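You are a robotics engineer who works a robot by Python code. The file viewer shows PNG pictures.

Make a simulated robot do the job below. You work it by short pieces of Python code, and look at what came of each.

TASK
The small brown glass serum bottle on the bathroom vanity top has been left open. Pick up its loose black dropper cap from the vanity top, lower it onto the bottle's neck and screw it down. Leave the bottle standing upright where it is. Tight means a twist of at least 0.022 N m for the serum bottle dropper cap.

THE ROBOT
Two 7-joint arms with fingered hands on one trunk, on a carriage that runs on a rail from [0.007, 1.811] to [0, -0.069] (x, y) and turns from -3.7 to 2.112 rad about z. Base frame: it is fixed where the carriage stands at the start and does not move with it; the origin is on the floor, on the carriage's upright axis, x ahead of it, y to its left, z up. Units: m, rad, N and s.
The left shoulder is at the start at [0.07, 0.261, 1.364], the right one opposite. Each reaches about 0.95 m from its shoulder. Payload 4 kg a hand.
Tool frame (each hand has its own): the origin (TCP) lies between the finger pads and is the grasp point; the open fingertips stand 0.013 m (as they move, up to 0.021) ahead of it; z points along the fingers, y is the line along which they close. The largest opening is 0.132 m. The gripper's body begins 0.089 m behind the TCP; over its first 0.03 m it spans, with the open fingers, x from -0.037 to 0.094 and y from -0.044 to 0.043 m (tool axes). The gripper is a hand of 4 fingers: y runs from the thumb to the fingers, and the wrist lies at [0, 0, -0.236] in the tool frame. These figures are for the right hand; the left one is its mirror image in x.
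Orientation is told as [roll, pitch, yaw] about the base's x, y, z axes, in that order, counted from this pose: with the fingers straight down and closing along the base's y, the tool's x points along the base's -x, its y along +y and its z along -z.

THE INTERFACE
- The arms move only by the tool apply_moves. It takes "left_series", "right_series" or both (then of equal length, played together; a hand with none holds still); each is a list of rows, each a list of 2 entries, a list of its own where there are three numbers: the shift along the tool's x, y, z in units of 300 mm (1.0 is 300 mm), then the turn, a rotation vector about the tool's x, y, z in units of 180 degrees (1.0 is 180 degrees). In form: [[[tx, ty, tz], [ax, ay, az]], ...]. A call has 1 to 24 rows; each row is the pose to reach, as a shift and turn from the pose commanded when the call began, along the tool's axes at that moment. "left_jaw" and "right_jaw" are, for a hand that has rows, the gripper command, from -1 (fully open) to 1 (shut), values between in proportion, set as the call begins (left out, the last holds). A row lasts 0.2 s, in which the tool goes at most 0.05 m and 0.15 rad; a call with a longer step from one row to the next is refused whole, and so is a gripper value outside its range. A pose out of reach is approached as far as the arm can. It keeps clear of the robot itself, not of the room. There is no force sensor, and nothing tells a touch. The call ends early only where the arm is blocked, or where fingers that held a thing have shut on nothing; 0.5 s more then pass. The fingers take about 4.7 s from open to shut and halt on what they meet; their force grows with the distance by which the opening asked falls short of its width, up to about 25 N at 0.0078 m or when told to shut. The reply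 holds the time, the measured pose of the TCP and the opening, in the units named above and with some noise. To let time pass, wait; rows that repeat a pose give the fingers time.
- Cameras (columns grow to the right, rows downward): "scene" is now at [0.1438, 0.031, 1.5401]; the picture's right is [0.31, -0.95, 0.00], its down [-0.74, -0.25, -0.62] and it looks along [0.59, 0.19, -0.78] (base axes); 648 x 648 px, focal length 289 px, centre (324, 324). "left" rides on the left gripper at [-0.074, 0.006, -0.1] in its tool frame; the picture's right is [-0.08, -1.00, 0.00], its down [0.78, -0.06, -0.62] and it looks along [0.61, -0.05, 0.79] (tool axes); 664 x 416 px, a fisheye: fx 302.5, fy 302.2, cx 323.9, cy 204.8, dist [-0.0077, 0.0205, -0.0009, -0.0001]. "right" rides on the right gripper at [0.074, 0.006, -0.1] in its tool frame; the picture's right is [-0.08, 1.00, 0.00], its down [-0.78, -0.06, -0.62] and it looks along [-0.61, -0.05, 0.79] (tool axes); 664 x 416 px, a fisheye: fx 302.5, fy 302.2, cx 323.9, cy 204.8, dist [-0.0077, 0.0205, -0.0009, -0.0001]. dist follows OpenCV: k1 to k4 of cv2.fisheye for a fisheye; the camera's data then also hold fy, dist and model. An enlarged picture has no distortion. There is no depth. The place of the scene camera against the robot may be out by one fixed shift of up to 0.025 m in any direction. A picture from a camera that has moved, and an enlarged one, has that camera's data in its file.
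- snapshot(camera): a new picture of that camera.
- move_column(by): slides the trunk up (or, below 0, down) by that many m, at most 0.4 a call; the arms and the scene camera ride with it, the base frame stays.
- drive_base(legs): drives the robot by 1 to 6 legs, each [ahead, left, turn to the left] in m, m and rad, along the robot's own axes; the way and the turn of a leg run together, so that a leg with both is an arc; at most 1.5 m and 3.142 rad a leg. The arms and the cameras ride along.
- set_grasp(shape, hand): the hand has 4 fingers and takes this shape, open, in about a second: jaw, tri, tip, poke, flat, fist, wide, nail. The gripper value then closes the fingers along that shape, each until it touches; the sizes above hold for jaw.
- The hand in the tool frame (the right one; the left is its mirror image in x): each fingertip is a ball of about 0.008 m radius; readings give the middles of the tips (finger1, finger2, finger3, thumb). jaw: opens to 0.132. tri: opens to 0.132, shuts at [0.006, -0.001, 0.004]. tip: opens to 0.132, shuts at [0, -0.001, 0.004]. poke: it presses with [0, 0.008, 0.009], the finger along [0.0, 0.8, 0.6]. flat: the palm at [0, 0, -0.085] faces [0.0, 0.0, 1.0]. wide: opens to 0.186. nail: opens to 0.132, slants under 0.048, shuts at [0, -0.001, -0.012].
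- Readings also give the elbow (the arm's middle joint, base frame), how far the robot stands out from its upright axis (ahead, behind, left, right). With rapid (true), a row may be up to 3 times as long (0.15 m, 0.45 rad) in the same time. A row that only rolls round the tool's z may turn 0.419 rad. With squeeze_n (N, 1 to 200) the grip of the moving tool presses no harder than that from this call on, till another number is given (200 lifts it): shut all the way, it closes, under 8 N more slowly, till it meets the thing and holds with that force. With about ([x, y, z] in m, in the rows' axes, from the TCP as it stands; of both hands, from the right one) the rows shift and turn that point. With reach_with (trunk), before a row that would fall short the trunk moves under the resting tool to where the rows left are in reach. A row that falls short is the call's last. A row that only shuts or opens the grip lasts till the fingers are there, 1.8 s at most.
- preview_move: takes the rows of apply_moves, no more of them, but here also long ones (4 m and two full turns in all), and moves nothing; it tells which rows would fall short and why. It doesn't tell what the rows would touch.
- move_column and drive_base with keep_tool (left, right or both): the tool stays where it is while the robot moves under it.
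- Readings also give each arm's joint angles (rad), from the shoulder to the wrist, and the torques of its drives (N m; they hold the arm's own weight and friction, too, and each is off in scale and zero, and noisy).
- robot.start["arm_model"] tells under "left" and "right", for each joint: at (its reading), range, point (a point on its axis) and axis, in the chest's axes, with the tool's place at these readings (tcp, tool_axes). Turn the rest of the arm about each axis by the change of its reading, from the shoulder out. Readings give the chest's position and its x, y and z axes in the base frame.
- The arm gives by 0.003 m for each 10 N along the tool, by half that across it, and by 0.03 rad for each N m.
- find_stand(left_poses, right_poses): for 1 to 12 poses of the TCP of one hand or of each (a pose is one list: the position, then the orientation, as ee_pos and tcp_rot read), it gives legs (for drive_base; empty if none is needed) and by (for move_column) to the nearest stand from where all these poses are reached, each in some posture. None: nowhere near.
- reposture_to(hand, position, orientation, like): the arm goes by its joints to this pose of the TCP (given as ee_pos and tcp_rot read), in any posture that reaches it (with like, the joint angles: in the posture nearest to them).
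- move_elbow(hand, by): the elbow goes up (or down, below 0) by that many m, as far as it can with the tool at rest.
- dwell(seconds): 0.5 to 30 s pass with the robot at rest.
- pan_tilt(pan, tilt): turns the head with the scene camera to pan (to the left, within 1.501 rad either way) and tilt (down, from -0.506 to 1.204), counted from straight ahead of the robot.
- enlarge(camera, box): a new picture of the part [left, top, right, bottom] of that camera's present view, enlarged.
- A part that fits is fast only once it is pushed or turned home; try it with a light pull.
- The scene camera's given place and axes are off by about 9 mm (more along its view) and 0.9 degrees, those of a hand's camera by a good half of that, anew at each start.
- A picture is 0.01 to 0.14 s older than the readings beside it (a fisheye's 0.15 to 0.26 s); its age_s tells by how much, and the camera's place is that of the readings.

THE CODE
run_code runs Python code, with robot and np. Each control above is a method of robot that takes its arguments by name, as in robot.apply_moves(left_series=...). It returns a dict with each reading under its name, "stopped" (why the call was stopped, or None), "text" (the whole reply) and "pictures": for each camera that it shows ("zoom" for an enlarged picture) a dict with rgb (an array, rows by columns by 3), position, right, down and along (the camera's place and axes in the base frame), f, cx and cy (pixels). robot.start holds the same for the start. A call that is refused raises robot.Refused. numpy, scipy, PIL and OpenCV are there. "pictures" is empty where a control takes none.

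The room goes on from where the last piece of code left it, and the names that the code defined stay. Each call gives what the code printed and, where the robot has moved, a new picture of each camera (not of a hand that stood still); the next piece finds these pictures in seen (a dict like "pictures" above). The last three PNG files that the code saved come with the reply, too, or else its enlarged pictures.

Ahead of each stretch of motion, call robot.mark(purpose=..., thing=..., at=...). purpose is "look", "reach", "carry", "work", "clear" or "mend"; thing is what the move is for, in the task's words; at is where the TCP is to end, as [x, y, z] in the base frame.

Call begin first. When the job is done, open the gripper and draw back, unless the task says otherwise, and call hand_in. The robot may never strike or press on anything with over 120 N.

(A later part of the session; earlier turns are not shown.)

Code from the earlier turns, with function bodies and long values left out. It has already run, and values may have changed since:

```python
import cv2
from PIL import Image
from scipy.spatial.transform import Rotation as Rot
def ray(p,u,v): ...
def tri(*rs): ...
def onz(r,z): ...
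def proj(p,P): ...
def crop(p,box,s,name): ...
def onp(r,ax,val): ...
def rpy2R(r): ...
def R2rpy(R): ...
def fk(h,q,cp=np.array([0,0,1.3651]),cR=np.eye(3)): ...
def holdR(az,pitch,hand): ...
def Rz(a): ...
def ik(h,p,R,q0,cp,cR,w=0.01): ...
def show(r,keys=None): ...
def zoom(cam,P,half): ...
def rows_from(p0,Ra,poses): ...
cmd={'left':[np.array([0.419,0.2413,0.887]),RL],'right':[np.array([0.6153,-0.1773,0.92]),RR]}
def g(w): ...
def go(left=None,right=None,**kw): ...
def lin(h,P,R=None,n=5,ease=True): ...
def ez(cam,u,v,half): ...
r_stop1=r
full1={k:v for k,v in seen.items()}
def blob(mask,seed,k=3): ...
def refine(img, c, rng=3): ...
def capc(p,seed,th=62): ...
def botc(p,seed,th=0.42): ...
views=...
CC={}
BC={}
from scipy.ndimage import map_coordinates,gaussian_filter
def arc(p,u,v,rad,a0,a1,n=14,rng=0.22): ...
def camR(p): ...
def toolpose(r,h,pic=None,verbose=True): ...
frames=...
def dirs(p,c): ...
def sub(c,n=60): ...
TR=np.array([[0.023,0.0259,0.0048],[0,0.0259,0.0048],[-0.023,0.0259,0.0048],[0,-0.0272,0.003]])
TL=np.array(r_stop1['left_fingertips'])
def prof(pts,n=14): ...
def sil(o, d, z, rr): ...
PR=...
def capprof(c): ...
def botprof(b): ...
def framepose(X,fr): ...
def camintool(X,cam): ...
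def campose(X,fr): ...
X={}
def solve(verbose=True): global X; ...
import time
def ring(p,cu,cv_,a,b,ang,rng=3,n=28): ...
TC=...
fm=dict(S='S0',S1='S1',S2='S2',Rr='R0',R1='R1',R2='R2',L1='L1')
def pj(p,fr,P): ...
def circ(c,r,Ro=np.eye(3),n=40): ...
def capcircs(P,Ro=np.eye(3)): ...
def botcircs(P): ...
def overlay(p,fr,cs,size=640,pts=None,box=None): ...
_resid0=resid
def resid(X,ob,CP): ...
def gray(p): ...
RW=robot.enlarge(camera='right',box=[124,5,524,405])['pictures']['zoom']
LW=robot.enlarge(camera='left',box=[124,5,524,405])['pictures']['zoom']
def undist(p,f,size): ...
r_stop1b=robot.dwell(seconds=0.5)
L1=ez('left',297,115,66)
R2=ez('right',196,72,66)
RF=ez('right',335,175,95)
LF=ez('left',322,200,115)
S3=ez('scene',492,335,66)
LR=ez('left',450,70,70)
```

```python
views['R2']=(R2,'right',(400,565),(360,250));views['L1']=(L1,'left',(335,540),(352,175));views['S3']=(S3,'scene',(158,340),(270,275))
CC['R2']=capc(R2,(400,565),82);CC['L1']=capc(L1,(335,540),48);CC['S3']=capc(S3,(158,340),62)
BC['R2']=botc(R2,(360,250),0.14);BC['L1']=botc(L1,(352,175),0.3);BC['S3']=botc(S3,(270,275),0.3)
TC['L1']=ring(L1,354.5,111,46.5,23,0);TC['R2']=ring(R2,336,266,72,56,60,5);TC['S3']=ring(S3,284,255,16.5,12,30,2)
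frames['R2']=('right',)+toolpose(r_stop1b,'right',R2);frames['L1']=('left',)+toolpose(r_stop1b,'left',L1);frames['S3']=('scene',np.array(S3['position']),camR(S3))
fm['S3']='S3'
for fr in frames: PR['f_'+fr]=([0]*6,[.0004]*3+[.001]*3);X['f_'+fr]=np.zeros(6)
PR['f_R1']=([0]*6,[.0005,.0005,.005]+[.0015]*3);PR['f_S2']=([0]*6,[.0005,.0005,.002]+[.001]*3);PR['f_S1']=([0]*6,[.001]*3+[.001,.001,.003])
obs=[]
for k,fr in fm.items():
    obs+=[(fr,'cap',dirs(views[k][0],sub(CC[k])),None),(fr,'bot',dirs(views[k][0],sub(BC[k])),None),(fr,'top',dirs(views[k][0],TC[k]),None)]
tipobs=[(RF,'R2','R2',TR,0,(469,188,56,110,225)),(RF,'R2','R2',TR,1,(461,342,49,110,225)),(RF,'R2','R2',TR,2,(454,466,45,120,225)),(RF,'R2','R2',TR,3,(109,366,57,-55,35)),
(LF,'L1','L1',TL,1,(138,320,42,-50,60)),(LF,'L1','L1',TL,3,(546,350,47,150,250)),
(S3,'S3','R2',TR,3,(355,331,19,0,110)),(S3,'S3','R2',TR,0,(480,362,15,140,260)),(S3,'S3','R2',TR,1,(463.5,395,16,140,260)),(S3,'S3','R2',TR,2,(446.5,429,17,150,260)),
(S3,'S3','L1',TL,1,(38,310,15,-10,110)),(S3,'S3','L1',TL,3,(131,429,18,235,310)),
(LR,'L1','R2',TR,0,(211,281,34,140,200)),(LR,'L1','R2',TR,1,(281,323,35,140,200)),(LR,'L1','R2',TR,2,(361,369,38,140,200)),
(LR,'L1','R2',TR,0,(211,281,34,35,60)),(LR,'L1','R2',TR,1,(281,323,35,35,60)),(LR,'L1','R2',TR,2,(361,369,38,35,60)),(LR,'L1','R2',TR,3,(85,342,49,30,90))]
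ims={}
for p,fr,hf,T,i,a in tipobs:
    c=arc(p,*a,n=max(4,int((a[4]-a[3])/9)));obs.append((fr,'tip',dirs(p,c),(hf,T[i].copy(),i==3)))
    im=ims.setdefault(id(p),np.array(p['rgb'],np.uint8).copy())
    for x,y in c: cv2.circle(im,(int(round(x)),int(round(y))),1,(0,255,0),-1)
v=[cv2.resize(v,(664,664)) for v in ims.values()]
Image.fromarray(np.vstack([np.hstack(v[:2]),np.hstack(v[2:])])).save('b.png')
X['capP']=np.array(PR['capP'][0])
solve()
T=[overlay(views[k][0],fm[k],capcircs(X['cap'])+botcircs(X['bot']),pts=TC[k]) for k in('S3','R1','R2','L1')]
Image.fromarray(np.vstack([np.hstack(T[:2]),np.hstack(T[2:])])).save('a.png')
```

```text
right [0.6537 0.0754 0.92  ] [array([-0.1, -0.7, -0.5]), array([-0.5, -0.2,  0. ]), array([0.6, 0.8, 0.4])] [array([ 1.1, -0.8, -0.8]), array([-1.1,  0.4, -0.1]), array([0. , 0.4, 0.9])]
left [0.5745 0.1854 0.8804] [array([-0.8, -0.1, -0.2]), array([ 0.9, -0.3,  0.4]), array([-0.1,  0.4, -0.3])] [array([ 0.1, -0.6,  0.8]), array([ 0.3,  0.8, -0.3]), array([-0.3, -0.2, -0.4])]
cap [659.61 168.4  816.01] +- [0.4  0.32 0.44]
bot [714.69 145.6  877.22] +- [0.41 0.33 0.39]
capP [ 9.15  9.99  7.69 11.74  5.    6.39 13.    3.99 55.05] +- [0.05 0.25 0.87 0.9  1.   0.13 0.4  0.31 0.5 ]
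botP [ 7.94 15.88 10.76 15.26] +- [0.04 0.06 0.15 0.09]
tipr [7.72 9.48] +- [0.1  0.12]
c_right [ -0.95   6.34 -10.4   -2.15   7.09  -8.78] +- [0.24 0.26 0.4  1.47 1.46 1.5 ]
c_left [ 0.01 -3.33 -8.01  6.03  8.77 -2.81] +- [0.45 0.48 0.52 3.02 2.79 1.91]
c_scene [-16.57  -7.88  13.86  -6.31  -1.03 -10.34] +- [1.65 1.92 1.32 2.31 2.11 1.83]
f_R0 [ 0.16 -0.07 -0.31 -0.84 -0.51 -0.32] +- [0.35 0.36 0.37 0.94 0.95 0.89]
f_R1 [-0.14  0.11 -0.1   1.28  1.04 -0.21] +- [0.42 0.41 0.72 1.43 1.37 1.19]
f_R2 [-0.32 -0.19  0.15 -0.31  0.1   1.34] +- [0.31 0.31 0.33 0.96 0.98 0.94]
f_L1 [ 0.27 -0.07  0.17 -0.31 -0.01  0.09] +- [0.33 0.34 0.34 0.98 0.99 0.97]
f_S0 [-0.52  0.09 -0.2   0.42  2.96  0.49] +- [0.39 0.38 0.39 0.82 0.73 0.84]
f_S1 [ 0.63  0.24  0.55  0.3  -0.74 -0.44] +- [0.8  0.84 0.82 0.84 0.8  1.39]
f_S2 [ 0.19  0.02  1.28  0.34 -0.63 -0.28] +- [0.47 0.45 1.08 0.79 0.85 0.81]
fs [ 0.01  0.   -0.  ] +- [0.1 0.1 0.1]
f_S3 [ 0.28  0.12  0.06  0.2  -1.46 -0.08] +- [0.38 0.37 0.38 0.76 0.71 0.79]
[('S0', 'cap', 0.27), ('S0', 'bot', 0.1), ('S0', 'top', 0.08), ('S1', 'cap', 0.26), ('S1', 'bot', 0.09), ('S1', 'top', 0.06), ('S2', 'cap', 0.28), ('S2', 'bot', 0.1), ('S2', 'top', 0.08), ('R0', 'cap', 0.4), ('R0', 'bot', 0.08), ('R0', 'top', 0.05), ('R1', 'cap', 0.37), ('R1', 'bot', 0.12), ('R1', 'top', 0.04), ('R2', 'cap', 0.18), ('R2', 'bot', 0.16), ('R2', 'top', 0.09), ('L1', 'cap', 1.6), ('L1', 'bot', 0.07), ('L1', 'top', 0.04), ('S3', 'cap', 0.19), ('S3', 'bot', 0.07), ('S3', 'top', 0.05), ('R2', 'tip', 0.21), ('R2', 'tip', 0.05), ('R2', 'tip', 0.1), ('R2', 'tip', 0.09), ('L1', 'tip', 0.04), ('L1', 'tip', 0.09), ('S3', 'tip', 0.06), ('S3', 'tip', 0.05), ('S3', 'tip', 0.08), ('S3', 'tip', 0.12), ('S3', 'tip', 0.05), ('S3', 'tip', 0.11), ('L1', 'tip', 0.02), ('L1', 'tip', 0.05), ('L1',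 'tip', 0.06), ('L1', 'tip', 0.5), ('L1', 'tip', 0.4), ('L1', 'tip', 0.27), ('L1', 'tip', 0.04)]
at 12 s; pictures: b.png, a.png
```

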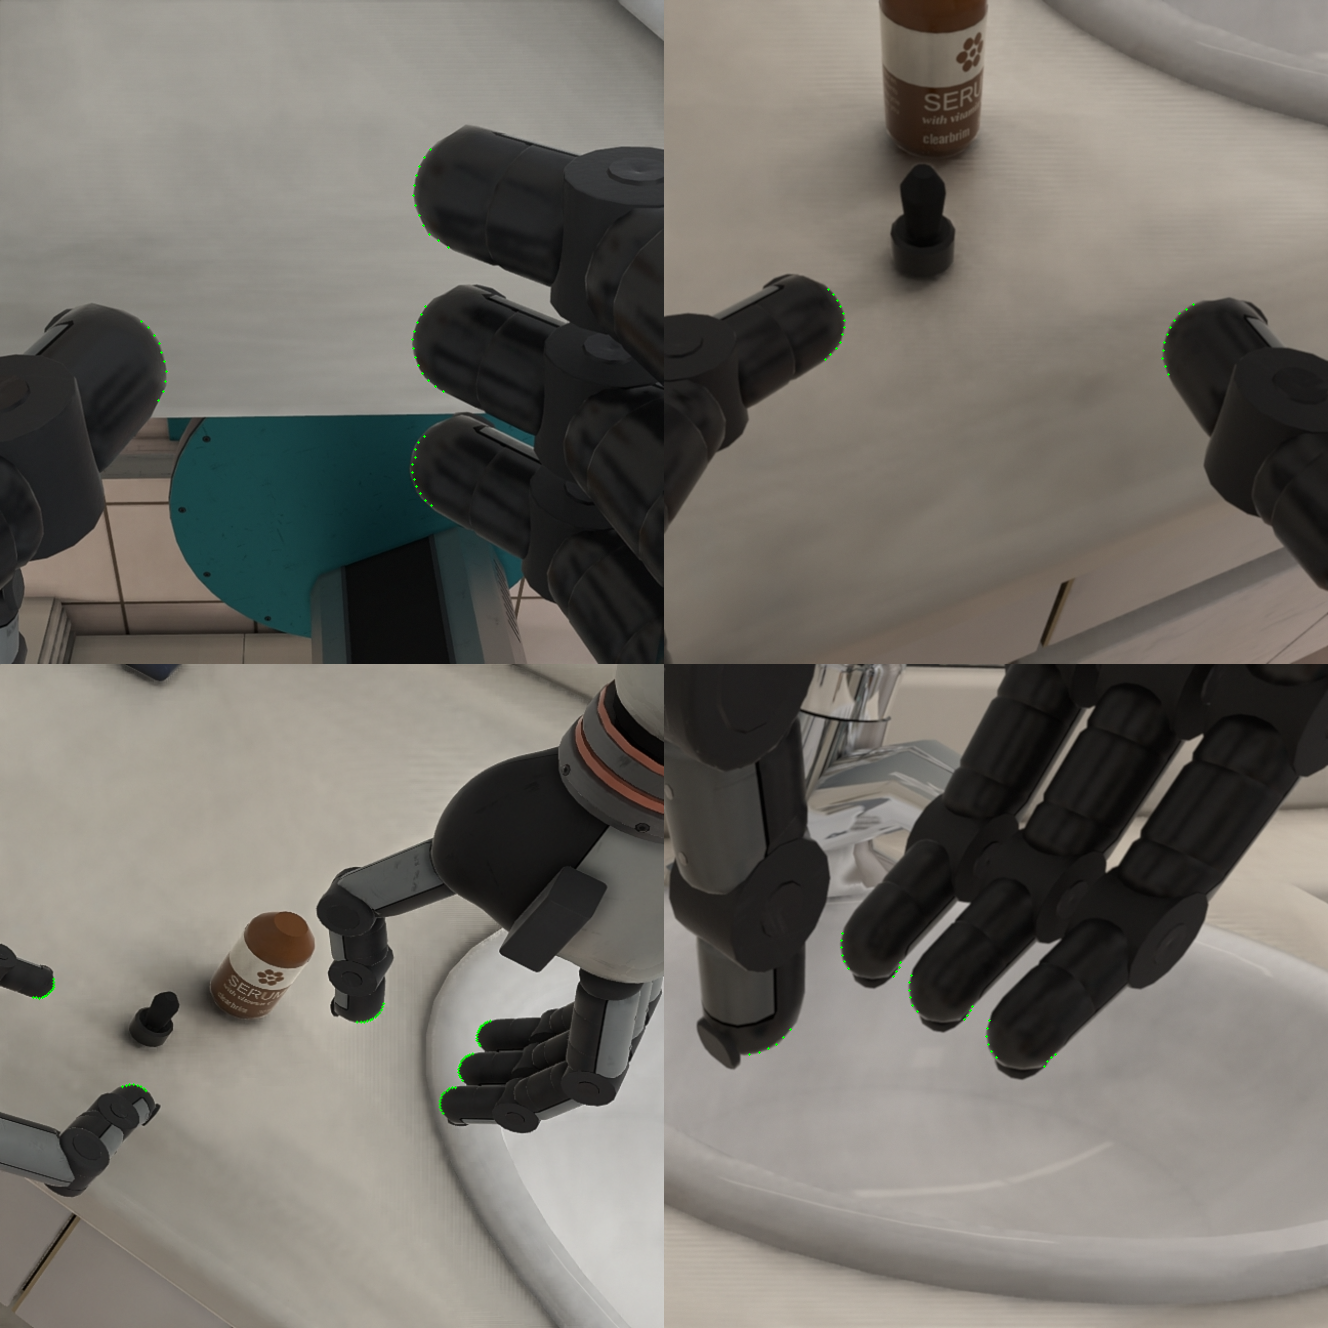

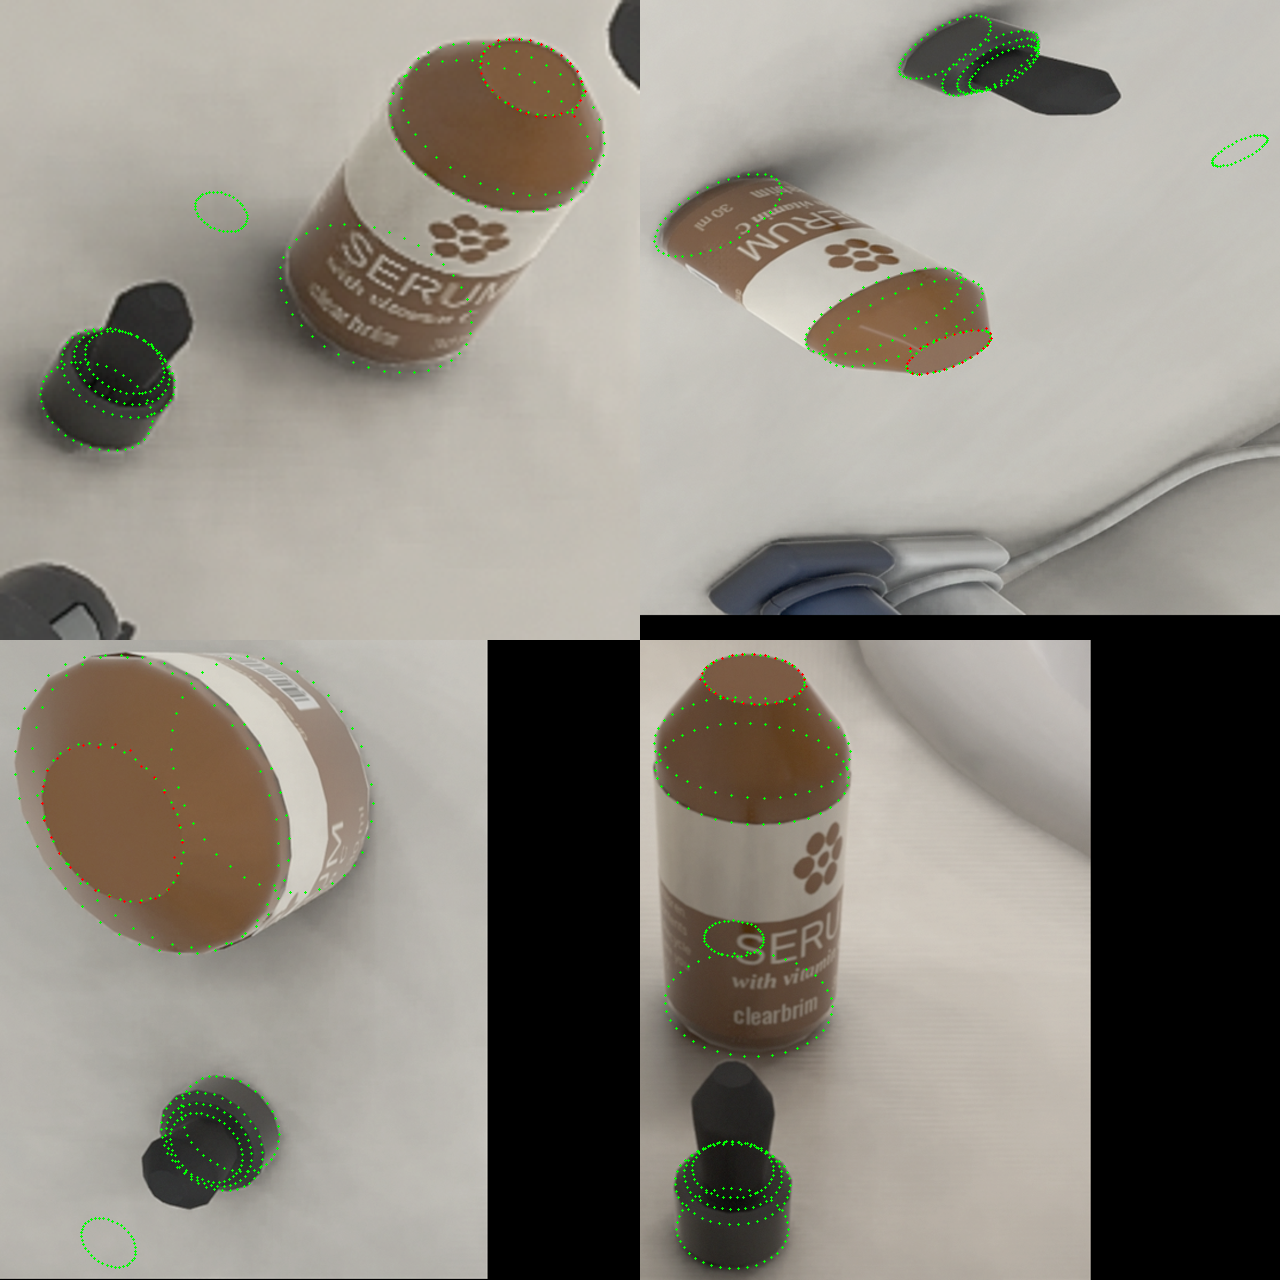

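```python
im=np.array(L1['rgb'],float).mean(2);m=cv2.GaussianBlur(im,(0,0),0.8)<48;m[:461]=False
CC['L1']=refine(im,blob(m,(335,540)))
obs=[o for o in obs if o[:2]!=('L1','cap')]+[('L1','cap',dirs(L1,sub(CC['L1'])),None)]
X['capP']=np.array(PR['capP'][0]);solve()
def intool(p,fr,hf,u,v,ax,val):
    o,Rc=campose(X,fr);d=Rc@dirs(p,np.array([[u,v]],float))[0];P,Rm=framepose(X,hf)
    return onp((Rm.T@(o-P),Rm.T@d),ax,val)
for n_,u,v,x in[('f3 PIP',1146,825,-0.034),('f3 DIP',1007,887,-0.033),('f3 base',1190,620,-0.023),('th MCP',668,492,-0.013),('th IP',683,615,-0.012),('box',1050,598,-0.037),('box',975,560,-0.037),('box',1160,485,-0.05)]:
    print(n_,intool(S3,'S3','R2',u/2,v/2,0,x))
print('DIP x',tri(*[(lambda o,Rc,P,Rm:(Rm.T@(o-P),Rm.T@Rc@dirs(p,np.array([[u,v]],float))[0]))(*campose(X,fr),*framepose(X,'R2')) for p,fr,u,v in[(S3,'S3',503.5,443.5),(LR,'L1',514,277)]]))
C=X['cap'].copy();B=X['bot'].copy()
p0,Ra=cmd['right'];y0=3.195
for yawE,yawB in ((5.5,5.35),(5.55,5.4),(5.6,5.45),(5.65,5.5),(5.75,5.6)):
    poses=[(p0+(C+[0,0,0.08]-p0)*s,rpy2R([0,0,y0+(yawE-y0)*s])) for s in np.linspace(0,1,6)[1:]]+[(C+[0,0,0.014],rpy2R([0,0,yawE])),(C+[0,0,0.09],rpy2R([0,0,yawE])),(B+[0,0,0.03],rpy2R([0,0,yawB])),(B+[0,0,0.01],rpy2R([0,0,yawB]))]
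    print(yawE,robot.preview_move(right_series=rows_from(p0,Ra,poses))['text'].split('\n')[0])
cp=np.array(r_stop1b['chest position']);cR=np.array(r_stop1b['chest axes']).T;q=np.array(r_stop1b['right_joint angles'])
for P in(C+[0,0,0.08],C+[0,0,0.014],B+[0,0,0.03],B+[0,0,0.01]):
    q,e=ik('right',P,rpy2R([0,0,y0]),q,cp,cR);print(q,'max yaw',y0+q[6]+3.0)
```

```text
cap [659.33 168.5  815.71] +- [0.37 0.32 0.43]
bot [714.4  145.69 877.12] +- [0.38 0.33 0.38]
capP [ 9.12 10.2   7.64 11.76  5.06  6.26 26.42  2.89 32.48] +- [0.05 0.23 0.74 0.72 0.18 0.06 0.24 0.23 0.33]
botP [ 7.93 15.88 10.79 15.25] +- [0.04 0.06 0.14 0.09]
tipr [7.75 9.48] +- [0.1  0.12]
c_right [ -1.02   6.25 -10.18  -2.93   7.68 -10.3 ] +- [0.23 0.26 0.38 1.41 1.38 1.41]
c_left [-0.04 -3.61 -7.91  4.18  9.27 -2.69] +- [0.43 0.46 0.49 2.88 2.64 1.83]
c_scene [-15.08  -9.42  13.37  -8.1   -3.12  -9.24] +- [1.57 1.79 1.29 2.16 2.02 1.74]
f_R0 [ 0.14 -0.03 -0.23 -0.63 -0.44 -0.27] +- [0.35 0.36 0.37 0.94 0.94 0.88]
f_R1 [-0.18 -0.13  0.31  0.65  0.57  0.17] +- [0.41 0.41 0.7  1.42 1.35 1.18]
f_R2 [-0.31 -0.14  0.03 -0.32  0.01  1.26] +- [0.3  0.31 0.32 0.96 0.98 0.94]
f_L1 [ 0.31 -0.02  0.2  -0.3   0.05  0.1 ] +- [0.33 0.34 0.33 0.98 0.99 0.97]
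f_S0 [-0.56  0.07 -0.2   0.15  3.05  0.6 ] +- [0.38 0.38 0.39 0.81 0.73 0.83]
f_S1 [ 0.75  0.31  0.59  0.36 -0.78 -0.61] +- [0.79 0.83 0.82 0.83 0.8  1.36]
f_S2 [ 0.2   0.04  1.31  0.45 -0.57 -0.32] +- [0.47 0.45 1.07 0.79 0.85 0.8 ]
fs [ 0.01  0.   -0.01] +- [0.1 0.1 0.1]
f_S3 [ 0.29  0.12  0.05  0.31 -1.43 -0.11] +- [0.38 0.37 0.38 0.75 0.71 0.78]
[('S0', 'cap', 0.16), ('S0', 'bot', 0.11), ('S0', 'top', 0.08), ('S1', 'cap', 0.12), ('S1', 'bot', 0.09), ('S1', 'top', 0.07), ('S2', 'cap', 0.1), ('S2', 'bot', 0.09), ('S2', 'top', 0.09), ('R0', 'cap', 0.09), ('R0', 'bot', 0.08), ('R0', 'top', 0.03), ('R1', 'cap', 0.15), ('R1', 'bot', 0.12), ('R1', 'top', 0.06), ('R2', 'cap', 0.1), ('R2', 'bot', 0.15), ('R2', 'top', 0.07), ('L1', 'bot', 0.08), ('L1', 'top', 0.03), ('S3', 'cap', 0.12), ('S3', 'bot', 0.07), ('S3', 'top', 0.05), ('R2', 'tip', 0.24), ('R2', 'tip', 0.06), ('R2', 'tip', 0.13), ('R2', 'tip', 0.13), ('L1', 'tip', 0.03), ('L1', 'tip', 0.11), ('S3', 'tip', 0.07), ('S3', 'tip', 0.06), ('S3', 'tip', 0.08), ('S3', 'tip', 0.15), ('S3', 'tip', 0.07), ('S3', 'tip', 0.12), ('L1', 'tip', 0.02), ('L1', 'tip', 0.06), ('L1', 'tip', 0.06), ('L1', 'tip', 0.53), ('L1', 'tip', 0.4), ('L1', 'tip', 0.32), ('L1', 'tip', 0.05), ('L1', 'cap', 0.1)]
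f3 PIP [-0.034   0.0497 -0.0471]
f3 DIP [-0.033   0.0414 -0.0137]
f3 base [-0.023   0.0318 -0.0868]
th MCP [-0.013  -0.0525 -0.0467]
th IP [-0.012  -0.0356 -0.0171]
box [-0.037   0.0101 -0.0884]
box [-0.037  -0.0035 -0.0883]
box [-0.05    0.0085 -0.1324]
DIP x (array([-0.0319,  0.0418, -0.0122]), [0.0003, 0.0003])
5.5 every row is in reach
5.55 every row is in reach
5.6 every row is in reach
5.65 right hand would fall short: row 6, 8, 9 (row 6: joint 7 at its end (1 is at the shoulder); short by 0.02 m and 0.0 rad; another posture of the arm reaches the last pose; with reach_with the robot looks for a place from which the rows are in reach)
5.75 right hand would fall short: row 5, 6, 7, 8, 9 (row 5: joint 7 at its end (1 is at the shoulder); short by 0.003 m and 0.087 rad; another posture of the arm reaches the last pose; with reach_with the robot looks for a place from which the rows are in reach)
[ 1.2324  0.3327 -1.2695  0.9797 -1.9379  1.5422 -0.5657] max yaw 5.629303084067556
[ 1.1546  0.2916 -1.2887  0.8728 -1.9739  1.4308 -0.6166] max yaw 5.57836198243652
[ 1.2755  0.3232 -1.2475  0.788  -1.9267  1.5293 -0.7428] max yaw 5.452203607710969
[ 1.2517  0.3111 -1.2517  0.7586 -1.9352  1.4959 -0.7571] max yaw 5.437906955428144
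at 12 s; pictures: scene
```

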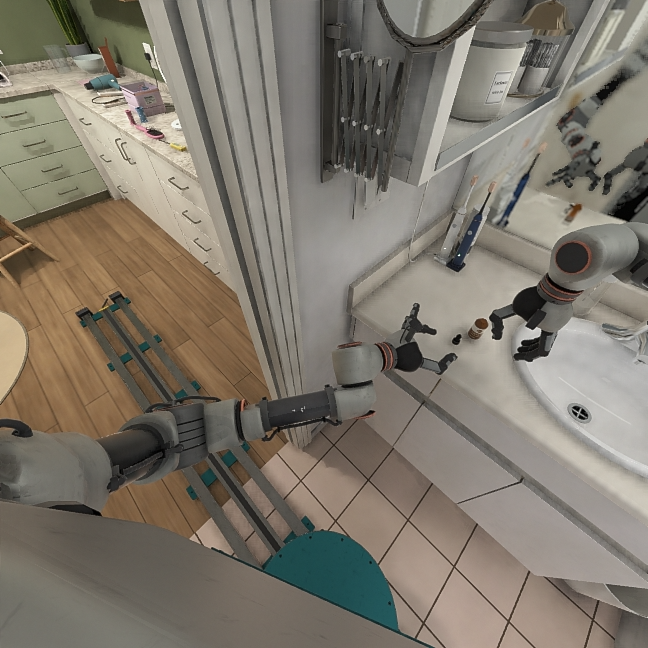

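```python
cmd['right'][1]=Rot.from_rotvec([0,0.0025,0]).as_matrix()@cmd['right'][1]
cmd['right'][0]=cmd['right'][0]+[-0.0005,0,0]
YG=5.52
p0=cmd['right'][0].copy();n=17
ss=np.r_[np.linspace(0,0.975,n)[1:],1.0]
top=C+[0,0,0.086]
Rp=[(p0+(top-p0)*s,rpy2R([0,0,y0+(YG-y0)*s])) for s in ss]
Rp+=[(C+[0,0,h],rpy2R([0,0,YG])) for h in(0.076,0.062,0.048,0.036,0.029,0.026)]
robot.mark(purpose='reach',thing='black dropper cap',at=[0.6593,0.1685,0.830])
r=go(right=Rp,right_jaw=g(0.028))
def settle():
    r=robot.dwell(seconds=0.5);show(r);return r
r3=settle()
R3=zoom('right',C+[0,0,0.016],66);L3=zoom('left',C+[0,0,0.024],66);S4=zoom('scene',C+[0.01,-0.02,0.016],54)
print(toolpose(r3,'right',R3)[0]-cmd['right'][0])
Image.fromarray(np.hstack([L3['rgb'],R3['rgb'],cv2.resize(S4['rgb'],(664,664))])).save('a.png')
```

```text
t 17.3 stopped None
left [0.5736, 0.1851, 0.8801] [0.009, -1.321, -0.426] w 0.0556 q [0.391, 0.283, -1.079, 1.628, -0.087, -0.302, 2.152] elb [0.053, 0.4009, 0.9345]
   tips [[-0.0223, 0.1029, -0.0117], [-0.0002, 0.0343, 0.0049], [0.0229, 0.1031, -0.0124], [-0.0005, -0.0388, 0.0037]] tau [14.7, -3.11, 3.52, 7.4, -1.09, 0.67, 0.04]
right [0.6601, 0.1676, 0.8411] [0.001, 0.002, -0.76] w 0.0278 q [1.234, 0.309, -1.445, 0.883, -1.833, 1.384, -2.918] elb [0.5236, -0.1254, 1.1479]
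   tips [[0.0224, 0.022, 0.0051], [0.0004, 0.0218, 0.0056], [-0.0223, 0.0219, 0.0056], [-0.0002, -0.0233, 0.0039]] tau [17.47, 0.51, 7.38, 1.72, 0.61, 0.09, 0.05]
[0.0022, -0.0002, 0.453] [0.0005, -0.0002, 1.2641]
left read-cmd mm [-1.2628 -0.2485 -1.9   ] rot [ 0.0019 -0.0011  0.0027] fk-cmd [ 0.4953 -0.4158 -1.1578] [0.0023 0.0003 0.0015]
right read-cmd mm [ 0.7723 -0.904  -0.6134] rot [0.0021 0.0008 0.0032] fk-cmd [ 1.5511 -0.8528  0.0989] [0.0004 0.0002 0.0018]
t 17.8 stopped None
left [0.5736, 0.1851, 0.8801] [0.009, -1.321, -0.426] w 0.0556 q [0.391, 0.283, -1.079, 1.628, -0.087, -0.302, 2.152] elb [0.053, 0.4009, 0.9345]
   tips [[-0.0223, 0.1029, -0.0117], [-0.0002, 0.0343, 0.0049], [0.0229, 0.1031, -0.0124], [-0.0005, -0.0388, 0.0037]] tau [14.17, -2.51, 3.24, 7.76, -1.02, 0.65, -0.05]
right [0.66, 0.1675, 0.8411] [0.002, 0.002, -0.76] w 0.0278 q [1.234, 0.309, -1.445, 0.885, -1.833, 1.384, -2.918] elb [0.5236, -0.1254, 1.1479]
   tips [[0.0224, 0.022, 0.0051], [0.0004, 0.0218, 0.0056], [-0.0223, 0.0219, 0.0056], [-0.0002, -0.0233, 0.0039]] tau [17.79, 1.25, 7.33, 1.37, 0.71, 0.14, 0.1]
[0.0022, -0.0002, 0.453] [0.0005, -0.0002, 1.2641]
right [0.6596 0.1682 0.842 ] [array([ 0.4, -0.7, -0.9]), array([ 0.7, -0.1,  0. ]), array([-1. ,  0.9,  0.9])] [array([ 0.8, -0. , -0.4]), array([-1. ,  0.2,  0.1]), array([ 0.2, -0.1,  0.3])]
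[ 0.0003 -0.0003  0.0003]
at 18 s; pictures: scene, right, a.png
```

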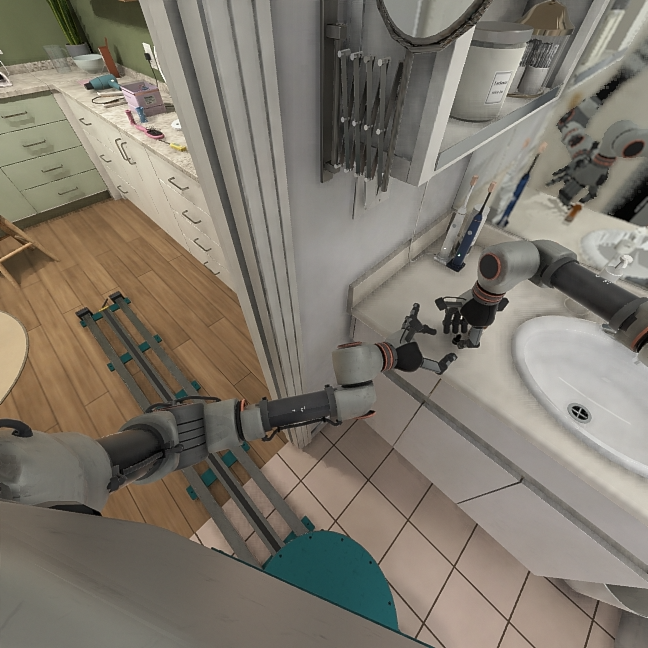

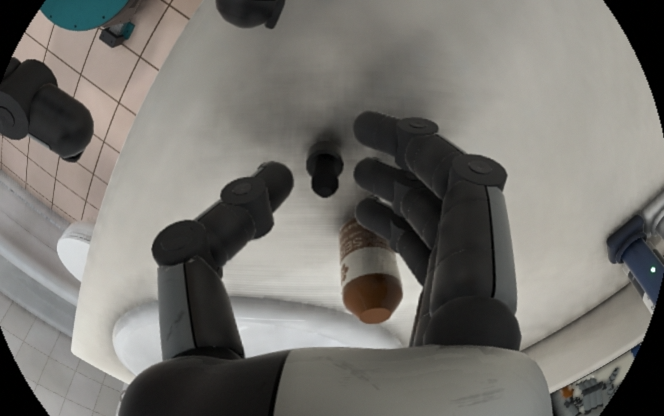

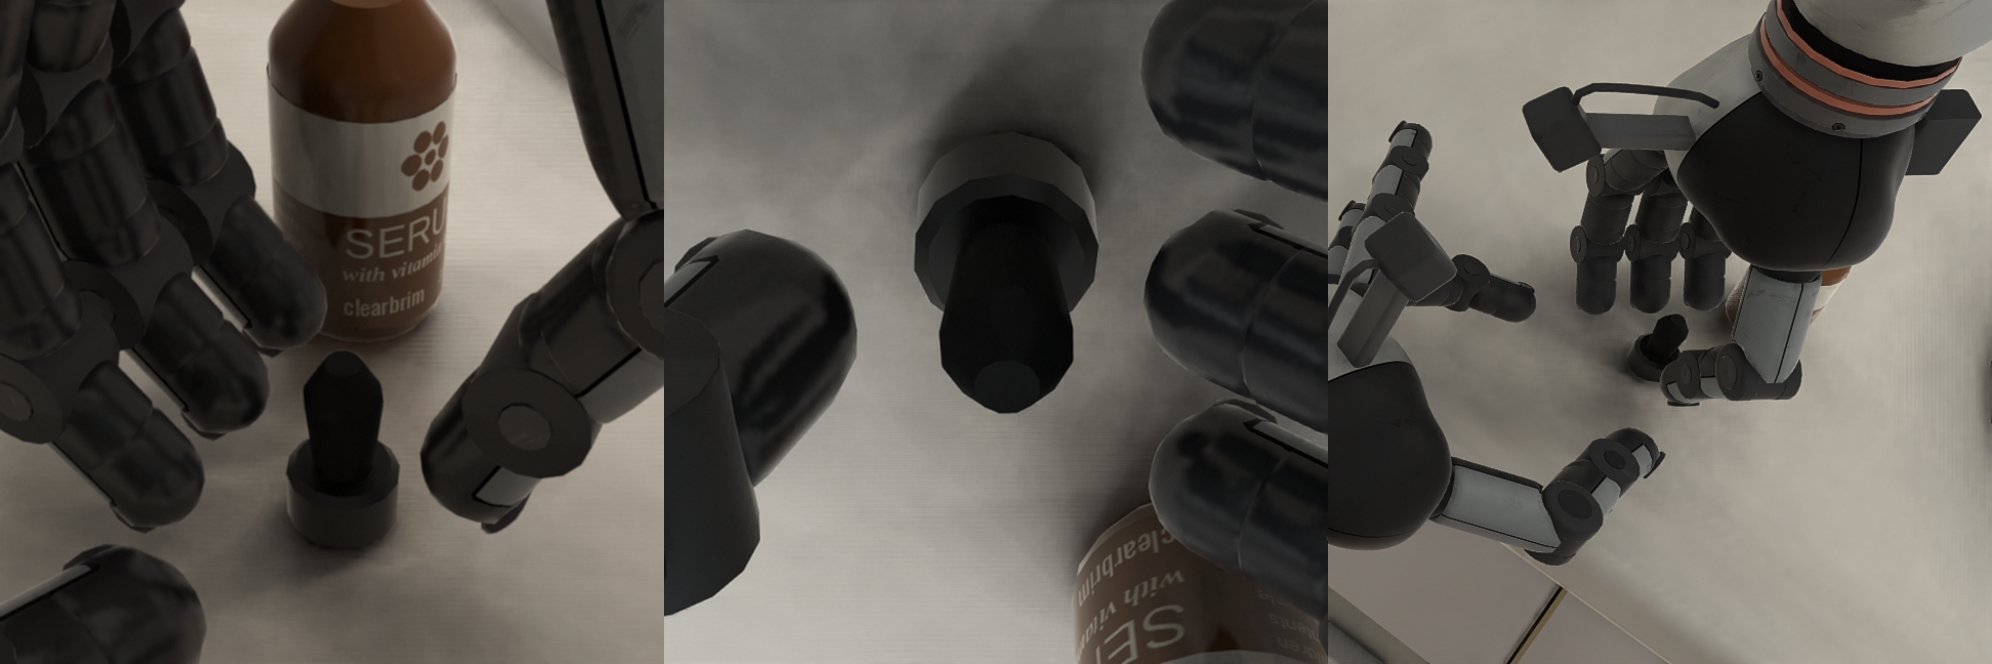

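```python
from scipy.ndimage import gaussian_filter1d
def edgefind(p,pts,nrm,rng,thr,chan=None):
    a=np.array(p['rgb'],float);im=gaussian_filter(a.mean(2) if chan is None else a[...,chan],0.8);H,W=im.shape
    ss=np.arange(-rng,rng+.01,0.25);q=pts[:,None]+nrm[:,None]*ss[None,:,None]
    v=map_coordinates(im,[q[...,1],q[...,0]],order=3,mode='nearest');gr=np.gradient(v,axis=1)*4
    i=gr.argmax(1);ok=(gr.max(1)>thr)&(i>0)&(i<len(ss)-1)&(pts[:,0]>rng)&(pts[:,0]<W-rng)&(pts[:,1]>rng)&(pts[:,1]<H-rng)
    return q[np.arange(len(pts)),i][ok]
def silpts(p,fr,groups,n=70):
    m=np.zeros((1400,1400),np.uint8)
    for cs in groups: cv2.fillConvexPoly(m,cv2.convexHull(np.round(np.vstack([pj(p,fr,c) for c in cs])+300).astype(np.int32)),1)
    c=max(cv2.findContours(m,cv2.RETR_EXTERNAL,cv2.CHAIN_APPROX_NONE)[0],key=len)[:,0].astype(float)-300
    cs=gaussian_filter1d(c,2.5,axis=0,mode='wrap');t=np.roll(cs,-1,0)-np.roll(cs,1,0);t/=np.linalg.norm(t,axis=1)[:,None]+1e-9
    nr=np.c_[t[:,1],-t[:,0]]
    if np.sum(nr*(cs-cs.mean(0)))<0: nr=-nr
    i=np.linspace(0,len(c)-1,n).astype(int);return cs[i],nr[i]
def capgroups(P,Ro=np.eye(3)):
    c=X['capP'];k=capcircs(P,Ro);return [k[:3],[circ(P+Ro[:,2]*c[3],c[4],Ro)]+k[3:]]
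def tippts(p,fr,hf,T,i,a0,a1,rng=6,thr=3):
    P,Rm=framepose(X,hf);c=P+Rm@T[i];o,Rc=campose(X,fr);d=(c-o)/np.linalg.norm(c-o)
    e1=Rc[:,0]-d*(d@Rc[:,0]);e1/=np.linalg.norm(e1);e2=np.cross(d,e1);a=np.radians(np.linspace(a0,a1,max(4,int((a1-a0)/8))))
    q=pj(p,fr,c+X['tipr'][int(i==3)]*(np.cos(a)[:,None]*e1+np.sin(a)[:,None]*e2));nr=q-pj(p,fr,c);nr/=np.linalg.norm(nr,axis=1)[:,None]
    return edgefind(p,q,nr,rng,thr)
marks={}
def add(p,fr,kind,c,ex=None):
    if len(c): obs.append((fr,kind,dirs(p,c),ex));marks.setdefault(id(p),[]).append(c)
def addtip(p,fr,hf,T,i,a0,a1,**k): add(p,fr,'tip',tippts(p,fr,hf,T,i,a0,a1,**k),(hf,T[i].copy(),i==3))
def marked(p,fr=None,cs=None):
    im=(255*(np.array(p['rgb'])/255.)**0.7).astype(np.uint8)
    if cs is not None:
        for x,y in np.vstack([pj(p,fr,c) for c in cs]): cv2.circle(im,(int(round(x)),int(round(y))),1,(0,255,0),-1)
    for c in marks.get(id(p),[]):
        for x,y in c: cv2.circle(im,(int(round(x)),int(round(y))),1,(255,0,0),-1)
    return cv2.resize(im,(664,664))
frames['R3']=('right',)+toolpose(r3,'right',R3,False);X['f_R3']=np.zeros(6)
R3b=zoom('right',B+[0,0,-0.015],66)
T3=np.array([[0.023,0.0219,0.005],[0,0.0219,0.005],[-0.023,0.0219,0.005],[0,-0.0233,0.0035]])
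add(R3,'R3','cap',edgefind(R3,*silpts(R3,'R3',capgroups(X['cap'])),9,2.5))
add(L3,'L1','cap',edgefind(L3,*silpts(L3,'L1',capgroups(X['cap'])),5,2.5))
add(R3b,'R3','bot',edgefind(R3b,*silpts(R3b,'R3',[botcircs(X['bot'])[:3]]),9,4,2))
for i in range(3):
    addtip(R3,'R3','R3',T3,i,120,220);addtip(L3,'L1','R3',T3,i,-30,60);addtip(S4,'S3','R3',T3,i,20,170 if i!=1 else 170,rng=3)
addtip(R3,'R3','R3',T3,3,-60,30);addtip(L3,'L1','R3',T3,3,110,200)
solve()
P,Rm=framepose(X,'R3');print('cap in tool',Rm.T@(X['cap']-P)*1e3,'bottle in tool',Rm.T@(X['bot']-P)*1e3,'true-cmd',(P-cmd['right'][0])*1e3)
Image.fromarray(np.vstack([np.hstack([marked(L3),marked(R3,'R3',capcircs(X['cap']))]),np.hstack([marked(S4),marked(R3b,'R3',botcircs(X['bot']))])])).save('a.png')
```

```text
cap [659.94 168.32 815.7 ] +- [0.27 0.25 0.33]
bot [715.   145.42 877.06] +- [0.28 0.26 0.29]
capP [ 9.13 10.23  7.72 11.7   5.06  6.26 26.42  2.91 32.48] +- [0.04 0.21 0.76 0.73 0.18 0.06 0.22 0.22 0.31]
botP [ 7.93 15.88 10.79 15.24] +- [0.04 0.05 0.14 0.08]
tipr [7.79 9.46] +- [0.08 0.1 ]
c_right [ -0.96   6.18 -10.25  -2.56   6.27  -7.56] +- [0.2  0.22 0.29 1.31 1.22 1.15]
c_left [ 0.08 -3.8  -8.15  2.64  8.31 -0.77] +- [0.39 0.43 0.45 2.65 2.36 1.59]
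c_scene [-15.95  -9.63  14.37  -7.64  -1.24  -8.01] +- [1.48 1.61 1.19 1.89 1.88 1.56]
f_R0 [ 0.04 -0.05 -0.31 -0.85 -0.36 -0.02] +- [0.35 0.35 0.36 0.9  0.93 0.87]
f_R1 [-0.28 -0.1   0.14  0.61  0.59  0.54] +- [0.41 0.4  0.66 1.41 1.34 1.17]
f_R2 [-0.13 -0.33  0.11 -0.39  0.07  1.13] +- [0.26 0.27 0.27 0.95 0.97 0.91]
f_L1 [ 0.62  0.02  0.4  -0.16  0.03 -0.07] +- [0.29 0.27 0.31 0.97 0.99 0.97]
f_S0 [-0.6   0.12 -0.21  0.38  3.26  0.73] +- [0.38 0.38 0.39 0.8  0.71 0.83]
f_S1 [ 0.82  0.27  0.6   0.31 -0.82 -0.54] +- [0.79 0.83 0.82 0.83 0.8  1.36]
f_S2 [ 0.24  0.02  1.37  0.39 -0.67 -0.34] +- [0.46 0.45 1.07 0.79 0.85 0.8 ]
fs [ 0.01  0.   -0.01] +- [0.1 0.1 0.1]
f_S3 [ 0.3   0.12  0.06  0.31 -1.59 -0.26] +- [0.38 0.37 0.38 0.75 0.7  0.78]
f_R3 [-0.34  0.12 -0.19 -0.03 -0.26  0.29] +- [0.28 0.26 0.27 0.98 0.97 0.94]
[('S0', 'cap', 0.17), ('S0', 'bot', 0.11), ('S0', 'top', 0.08), ('S1', 'cap', 0.12), ('S1', 'bot', 0.09), ('S1', 'top', 0.07), ('S2', 'cap', 0.11), ('S2', 'bot', 0.1), ('S2', 'top', 0.09), ('R0', 'cap', 0.1), ('R0', 'bot', 0.08), ('R0', 'top', 0.03), ('R1', 'cap', 0.15), ('R1', 'bot', 0.11), ('R1', 'top', 0.05), ('R2', 'cap', 0.1), ('R2', 'bot', 0.15), ('R2', 'top', 0.1), ('L1', 'bot', 0.07), ('L1', 'top', 0.04), ('S3', 'cap', 0.13), ('S3', 'bot', 0.07), ('S3', 'top', 0.06), ('R2', 'tip', 0.24), ('R2', 'tip', 0.11), ('R2', 'tip', 0.06), ('R2', 'tip', 0.04), ('L1', 'tip', 0.04), ('L1', 'tip', 0.07), ('S3', 'tip', 0.09), ('S3', 'tip', 0.05), ('S3', 'tip', 0.09), ('S3', 'tip', 0.13), ('S3', 'tip', 0.04), ('S3', 'tip', 0.12), ('L1', 'tip', 0.05), ('L1', 'tip', 0.08), ('L1', 'tip', 0.07), ('L1', 'tip', 0.61), ('L1', 'tip', 0.44), ('L1', 'tip', 0.25), ('L1', 'tip', 0.06), ('L1', 'cap', 0.18), ('R3', 'cap', 0.22), ('L1', 'cap', 0.11), ('R3', 'bot', 0.12), ('R3', 'tip',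 0.2), ('L1', 'tip', 0.13), ('S3', 'tip', 0.19), ('R3', 'tip', 0.08), ('L1', 'tip', 0.15), ('S3', 'tip', 0.31), ('R3', 'tip', 0.4), ('L1', 'tip', 0.43), ('S3', 'tip', 0.44), ('R3', 'tip', 0.24), ('L1', 'tip', 0.07)]
cap in tool [-0.5202  0.3918 26.0996] bottle in tool [-56.1393  21.7773 -35.295 ] true-cmd [-0.0336 -0.1587  0.0848]
at 18 s; pictures: a.png
```

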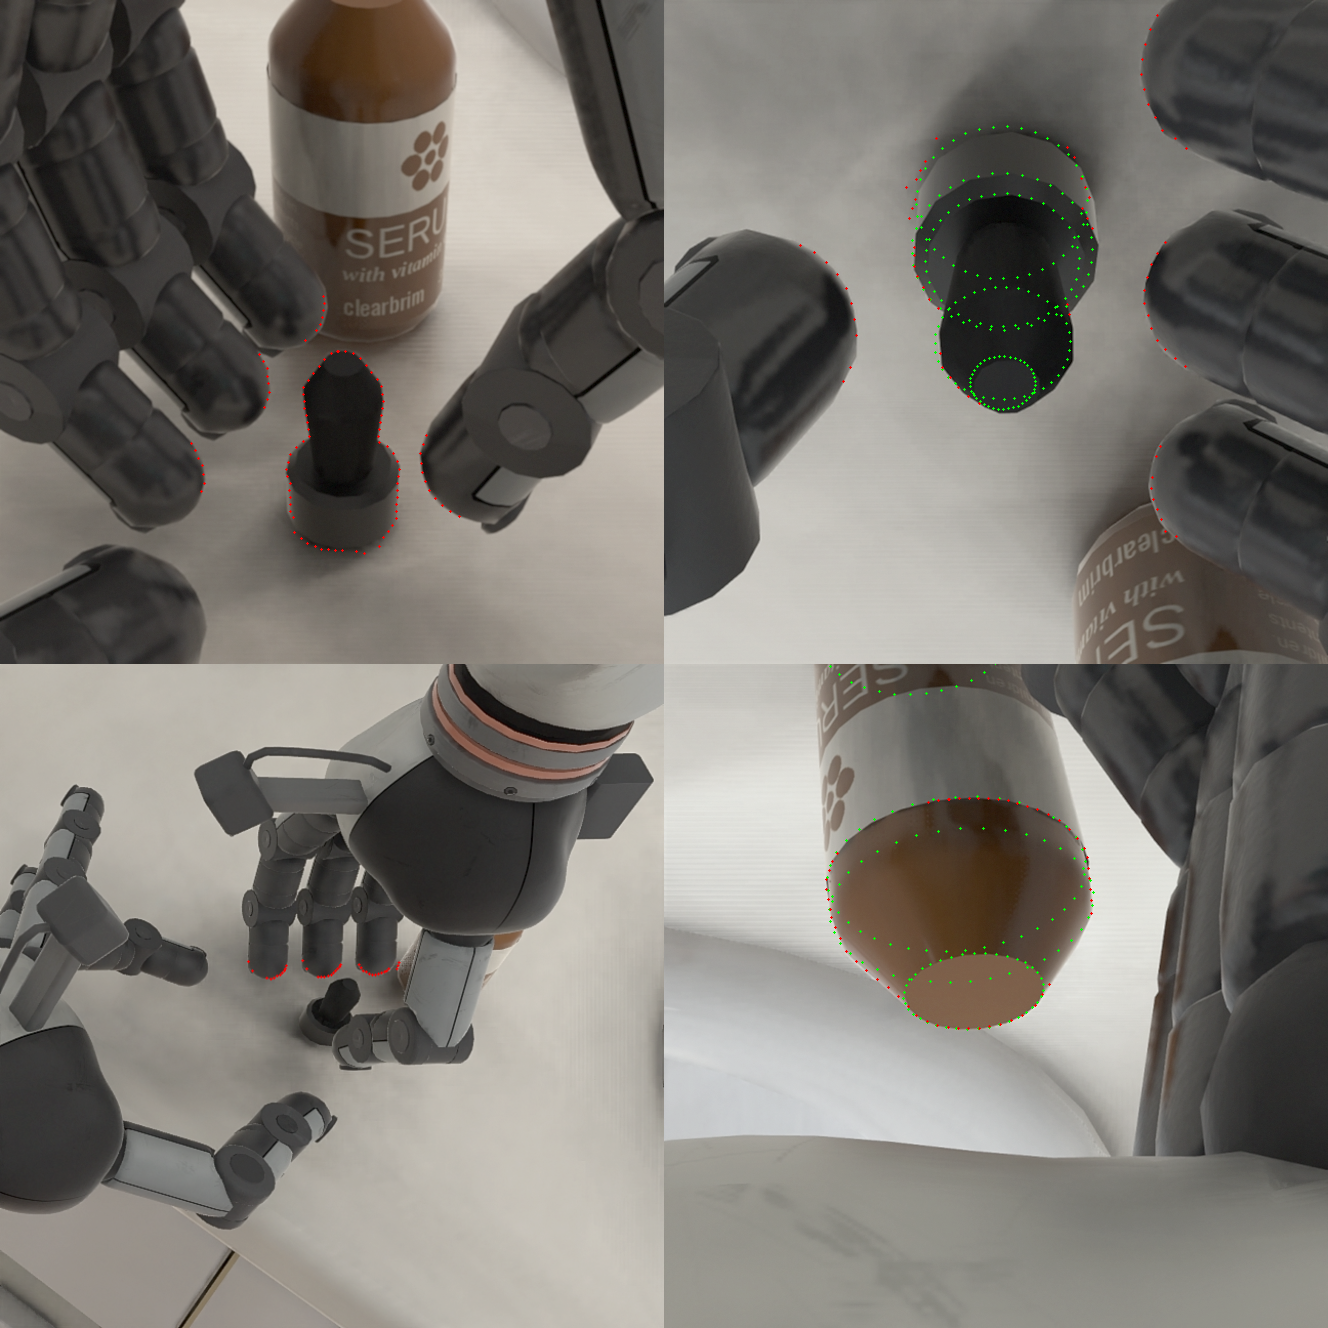

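```python
C=X['cap'].copy();B=X['bot'].copy()
p0,Ra=cmd['right']
Pg=p0+Ra@np.array([-0.0007,0.0005,0.0261-0.0142])
r=go(right=lin('right',Pg,n=4))
r=go(right=[(Pg,Ra)],right_jaw=g(0.0125),squeeze_n=7)
r4=settle()
R4=zoom('right',C+[0,0,0.016],66);L4=zoom('left',C+[0,0,0.02],66)
print(toolpose(r4,'right',R4)[0]-cmd['right'][0])
Image.fromarray(np.hstack([marked(L4,'L1',capcircs(C)),marked(R4)])).save('a.png')
```

```text
t 18.8 stopped None
left [0.5736, 0.1851, 0.8801] [0.009, -1.321, -0.426] w 0.0556 q [0.391, 0.283, -1.079, 1.628, -0.087, -0.302, 2.152] elb [0.053, 0.4009, 0.9345]
   tips [[-0.0223, 0.1029, -0.0117], [-0.0002, 0.0343, 0.0049], [0.0229, 0.1031, -0.0124], [-0.0005, -0.0388, 0.0037]] tau [14.39, -2.79, 3.44, 7.67, -1.08, 0.64, 0.04]
right [0.6606, 0.1683, 0.8309] [0.001, 0.002, -0.76] w 0.0278 q [1.218, 0.3, -1.447, 0.86, -1.838, 1.365, -2.932] elb [0.518, -0.1273, 1.1411]
   tips [[0.0224, 0.022, 0.0051], [0.0004, 0.0218, 0.0056], [-0.0223, 0.0219, 0.0056], [-0.0002, -0.0233, 0.0039]] tau [18.06, 1.07, 7.2, 1.64, 0.7, 0.08, 0.12]
[0.0022, -0.0002, 0.453] [0.0005, -0.0002, 1.2641]
left read-cmd mm [-1.2628 -0.2485 -1.9   ] rot [ 0.0019 -0.0011  0.0027] fk-cmd [ 0.4953 -0.4158 -1.1578] [0.0023 0.0003 0.0015]
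right read-cmd mm [ 0.4208 -0.0815  1.0866] rot [0.0021 0.0008 0.0032] fk-cmd [ 0.5511 -1.0532 -0.1724] [0.0005 0.0011 0.0041]
t 20.1 stopped None
left [0.5736, 0.1851, 0.8801] [0.009, -1.321, -0.426] w 0.0556 q [0.391, 0.283, -1.079, 1.628, -0.087, -0.302, 2.152] elb [0.053, 0.4009, 0.9345]
   tips [[-0.0223, 0.1029, -0.0117], [-0.0002, 0.0343, 0.0049], [0.0229, 0.1031, -0.0124], [-0.0005, -0.0388, 0.0037]] tau [14.63, -2.98, 3.31, 7.28, -1.08, 0.61, 0.03]
right [0.6608, 0.1683, 0.8313] [0.002, 0.002, -0.76] w 0.0138 q [1.22, 0.3, -1.447, 0.862, -1.838, 1.365, -2.93] elb [0.518, -0.1273, 1.1411]
   tips [[0.023, 0.012, 0.004], [0.0004, 0.0166, 0.0054], [-0.0227, 0.0115, 0.0036], [-0.0006, -0.0147, 0.0023]] tau [17.75, 1.16, 7.34, 1.4, 0.64, 0.12, 0.09]
[0.0022, -0.0002, 0.453] [0.0004, -0.0002, 1.2641]
left read-cmd mm [-1.2628 -0.2485 -1.9   ] rot [ 0.0019 -0.0011  0.0027] fk-cmd [ 0.3953 -0.4158 -1.1578] [0.0023 0.0003 0.0015]
right read-cmd mm [ 0.6208 -0.0815  1.4866] rot [0.0028 0.0001 0.0032] fk-cmd [ 0.6591 -0.2065  1.2058] [ 0.0021 -0.0006  0.004 ]
t 20.6 stopped None
left [0.5736, 0.1851, 0.8801] [0.009, -1.321, -0.426] w 0.0556 q [0.391, 0.283, -1.079, 1.628, -0.087, -0.302, 2.152] elb [0.053, 0.4009, 0.9345]
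   tips [[-0.0223, 0.1029, -0.0117], [-0.0002, 0.0343, 0.0049], [0.0229, 0.1031, -0.0124], [-0.0005, -0.0388, 0.0037]] tau [14.47, -2.93, 3.31, 7.62, -1.13, 0.59, 0.06]
right [0.6609, 0.1683, 0.8309] [0.002, 0.002, -0.76] w 0.014 q [1.218, 0.3, -1.447, 0.86, -1.838, 1.363, -2.932] elb [0.518, -0.1273, 1.1411]
   tips [[0.023, 0.012, 0.004], [0.0004, 0.0166, 0.0054], [-0.0227, 0.0115, 0.0036], [0.0003, -0.0165, 0.0033]] tau [17.42, 0.41, 6.72, 1.43, 0.63, 0.2, 0.05]
[0.0022, -0.0002, 0.453] [0.0004, -0.0002, 1.2642]
right [0.661  0.1679 0.8305] [array([-0.1,  0.4,  0.4]), array([-0.1, -0.1, -0.7]), array([ 0.2, -0.2,  0.3])] [array([ 0.7, -0.1, -1.1]), array([ 0.1, -0.1, -0.1]), array([-0.8,  0.2,  1.3])]
[ 0.0008 -0.0005  0.0006]
at 21 s; pictures: scene, right, a.png
```

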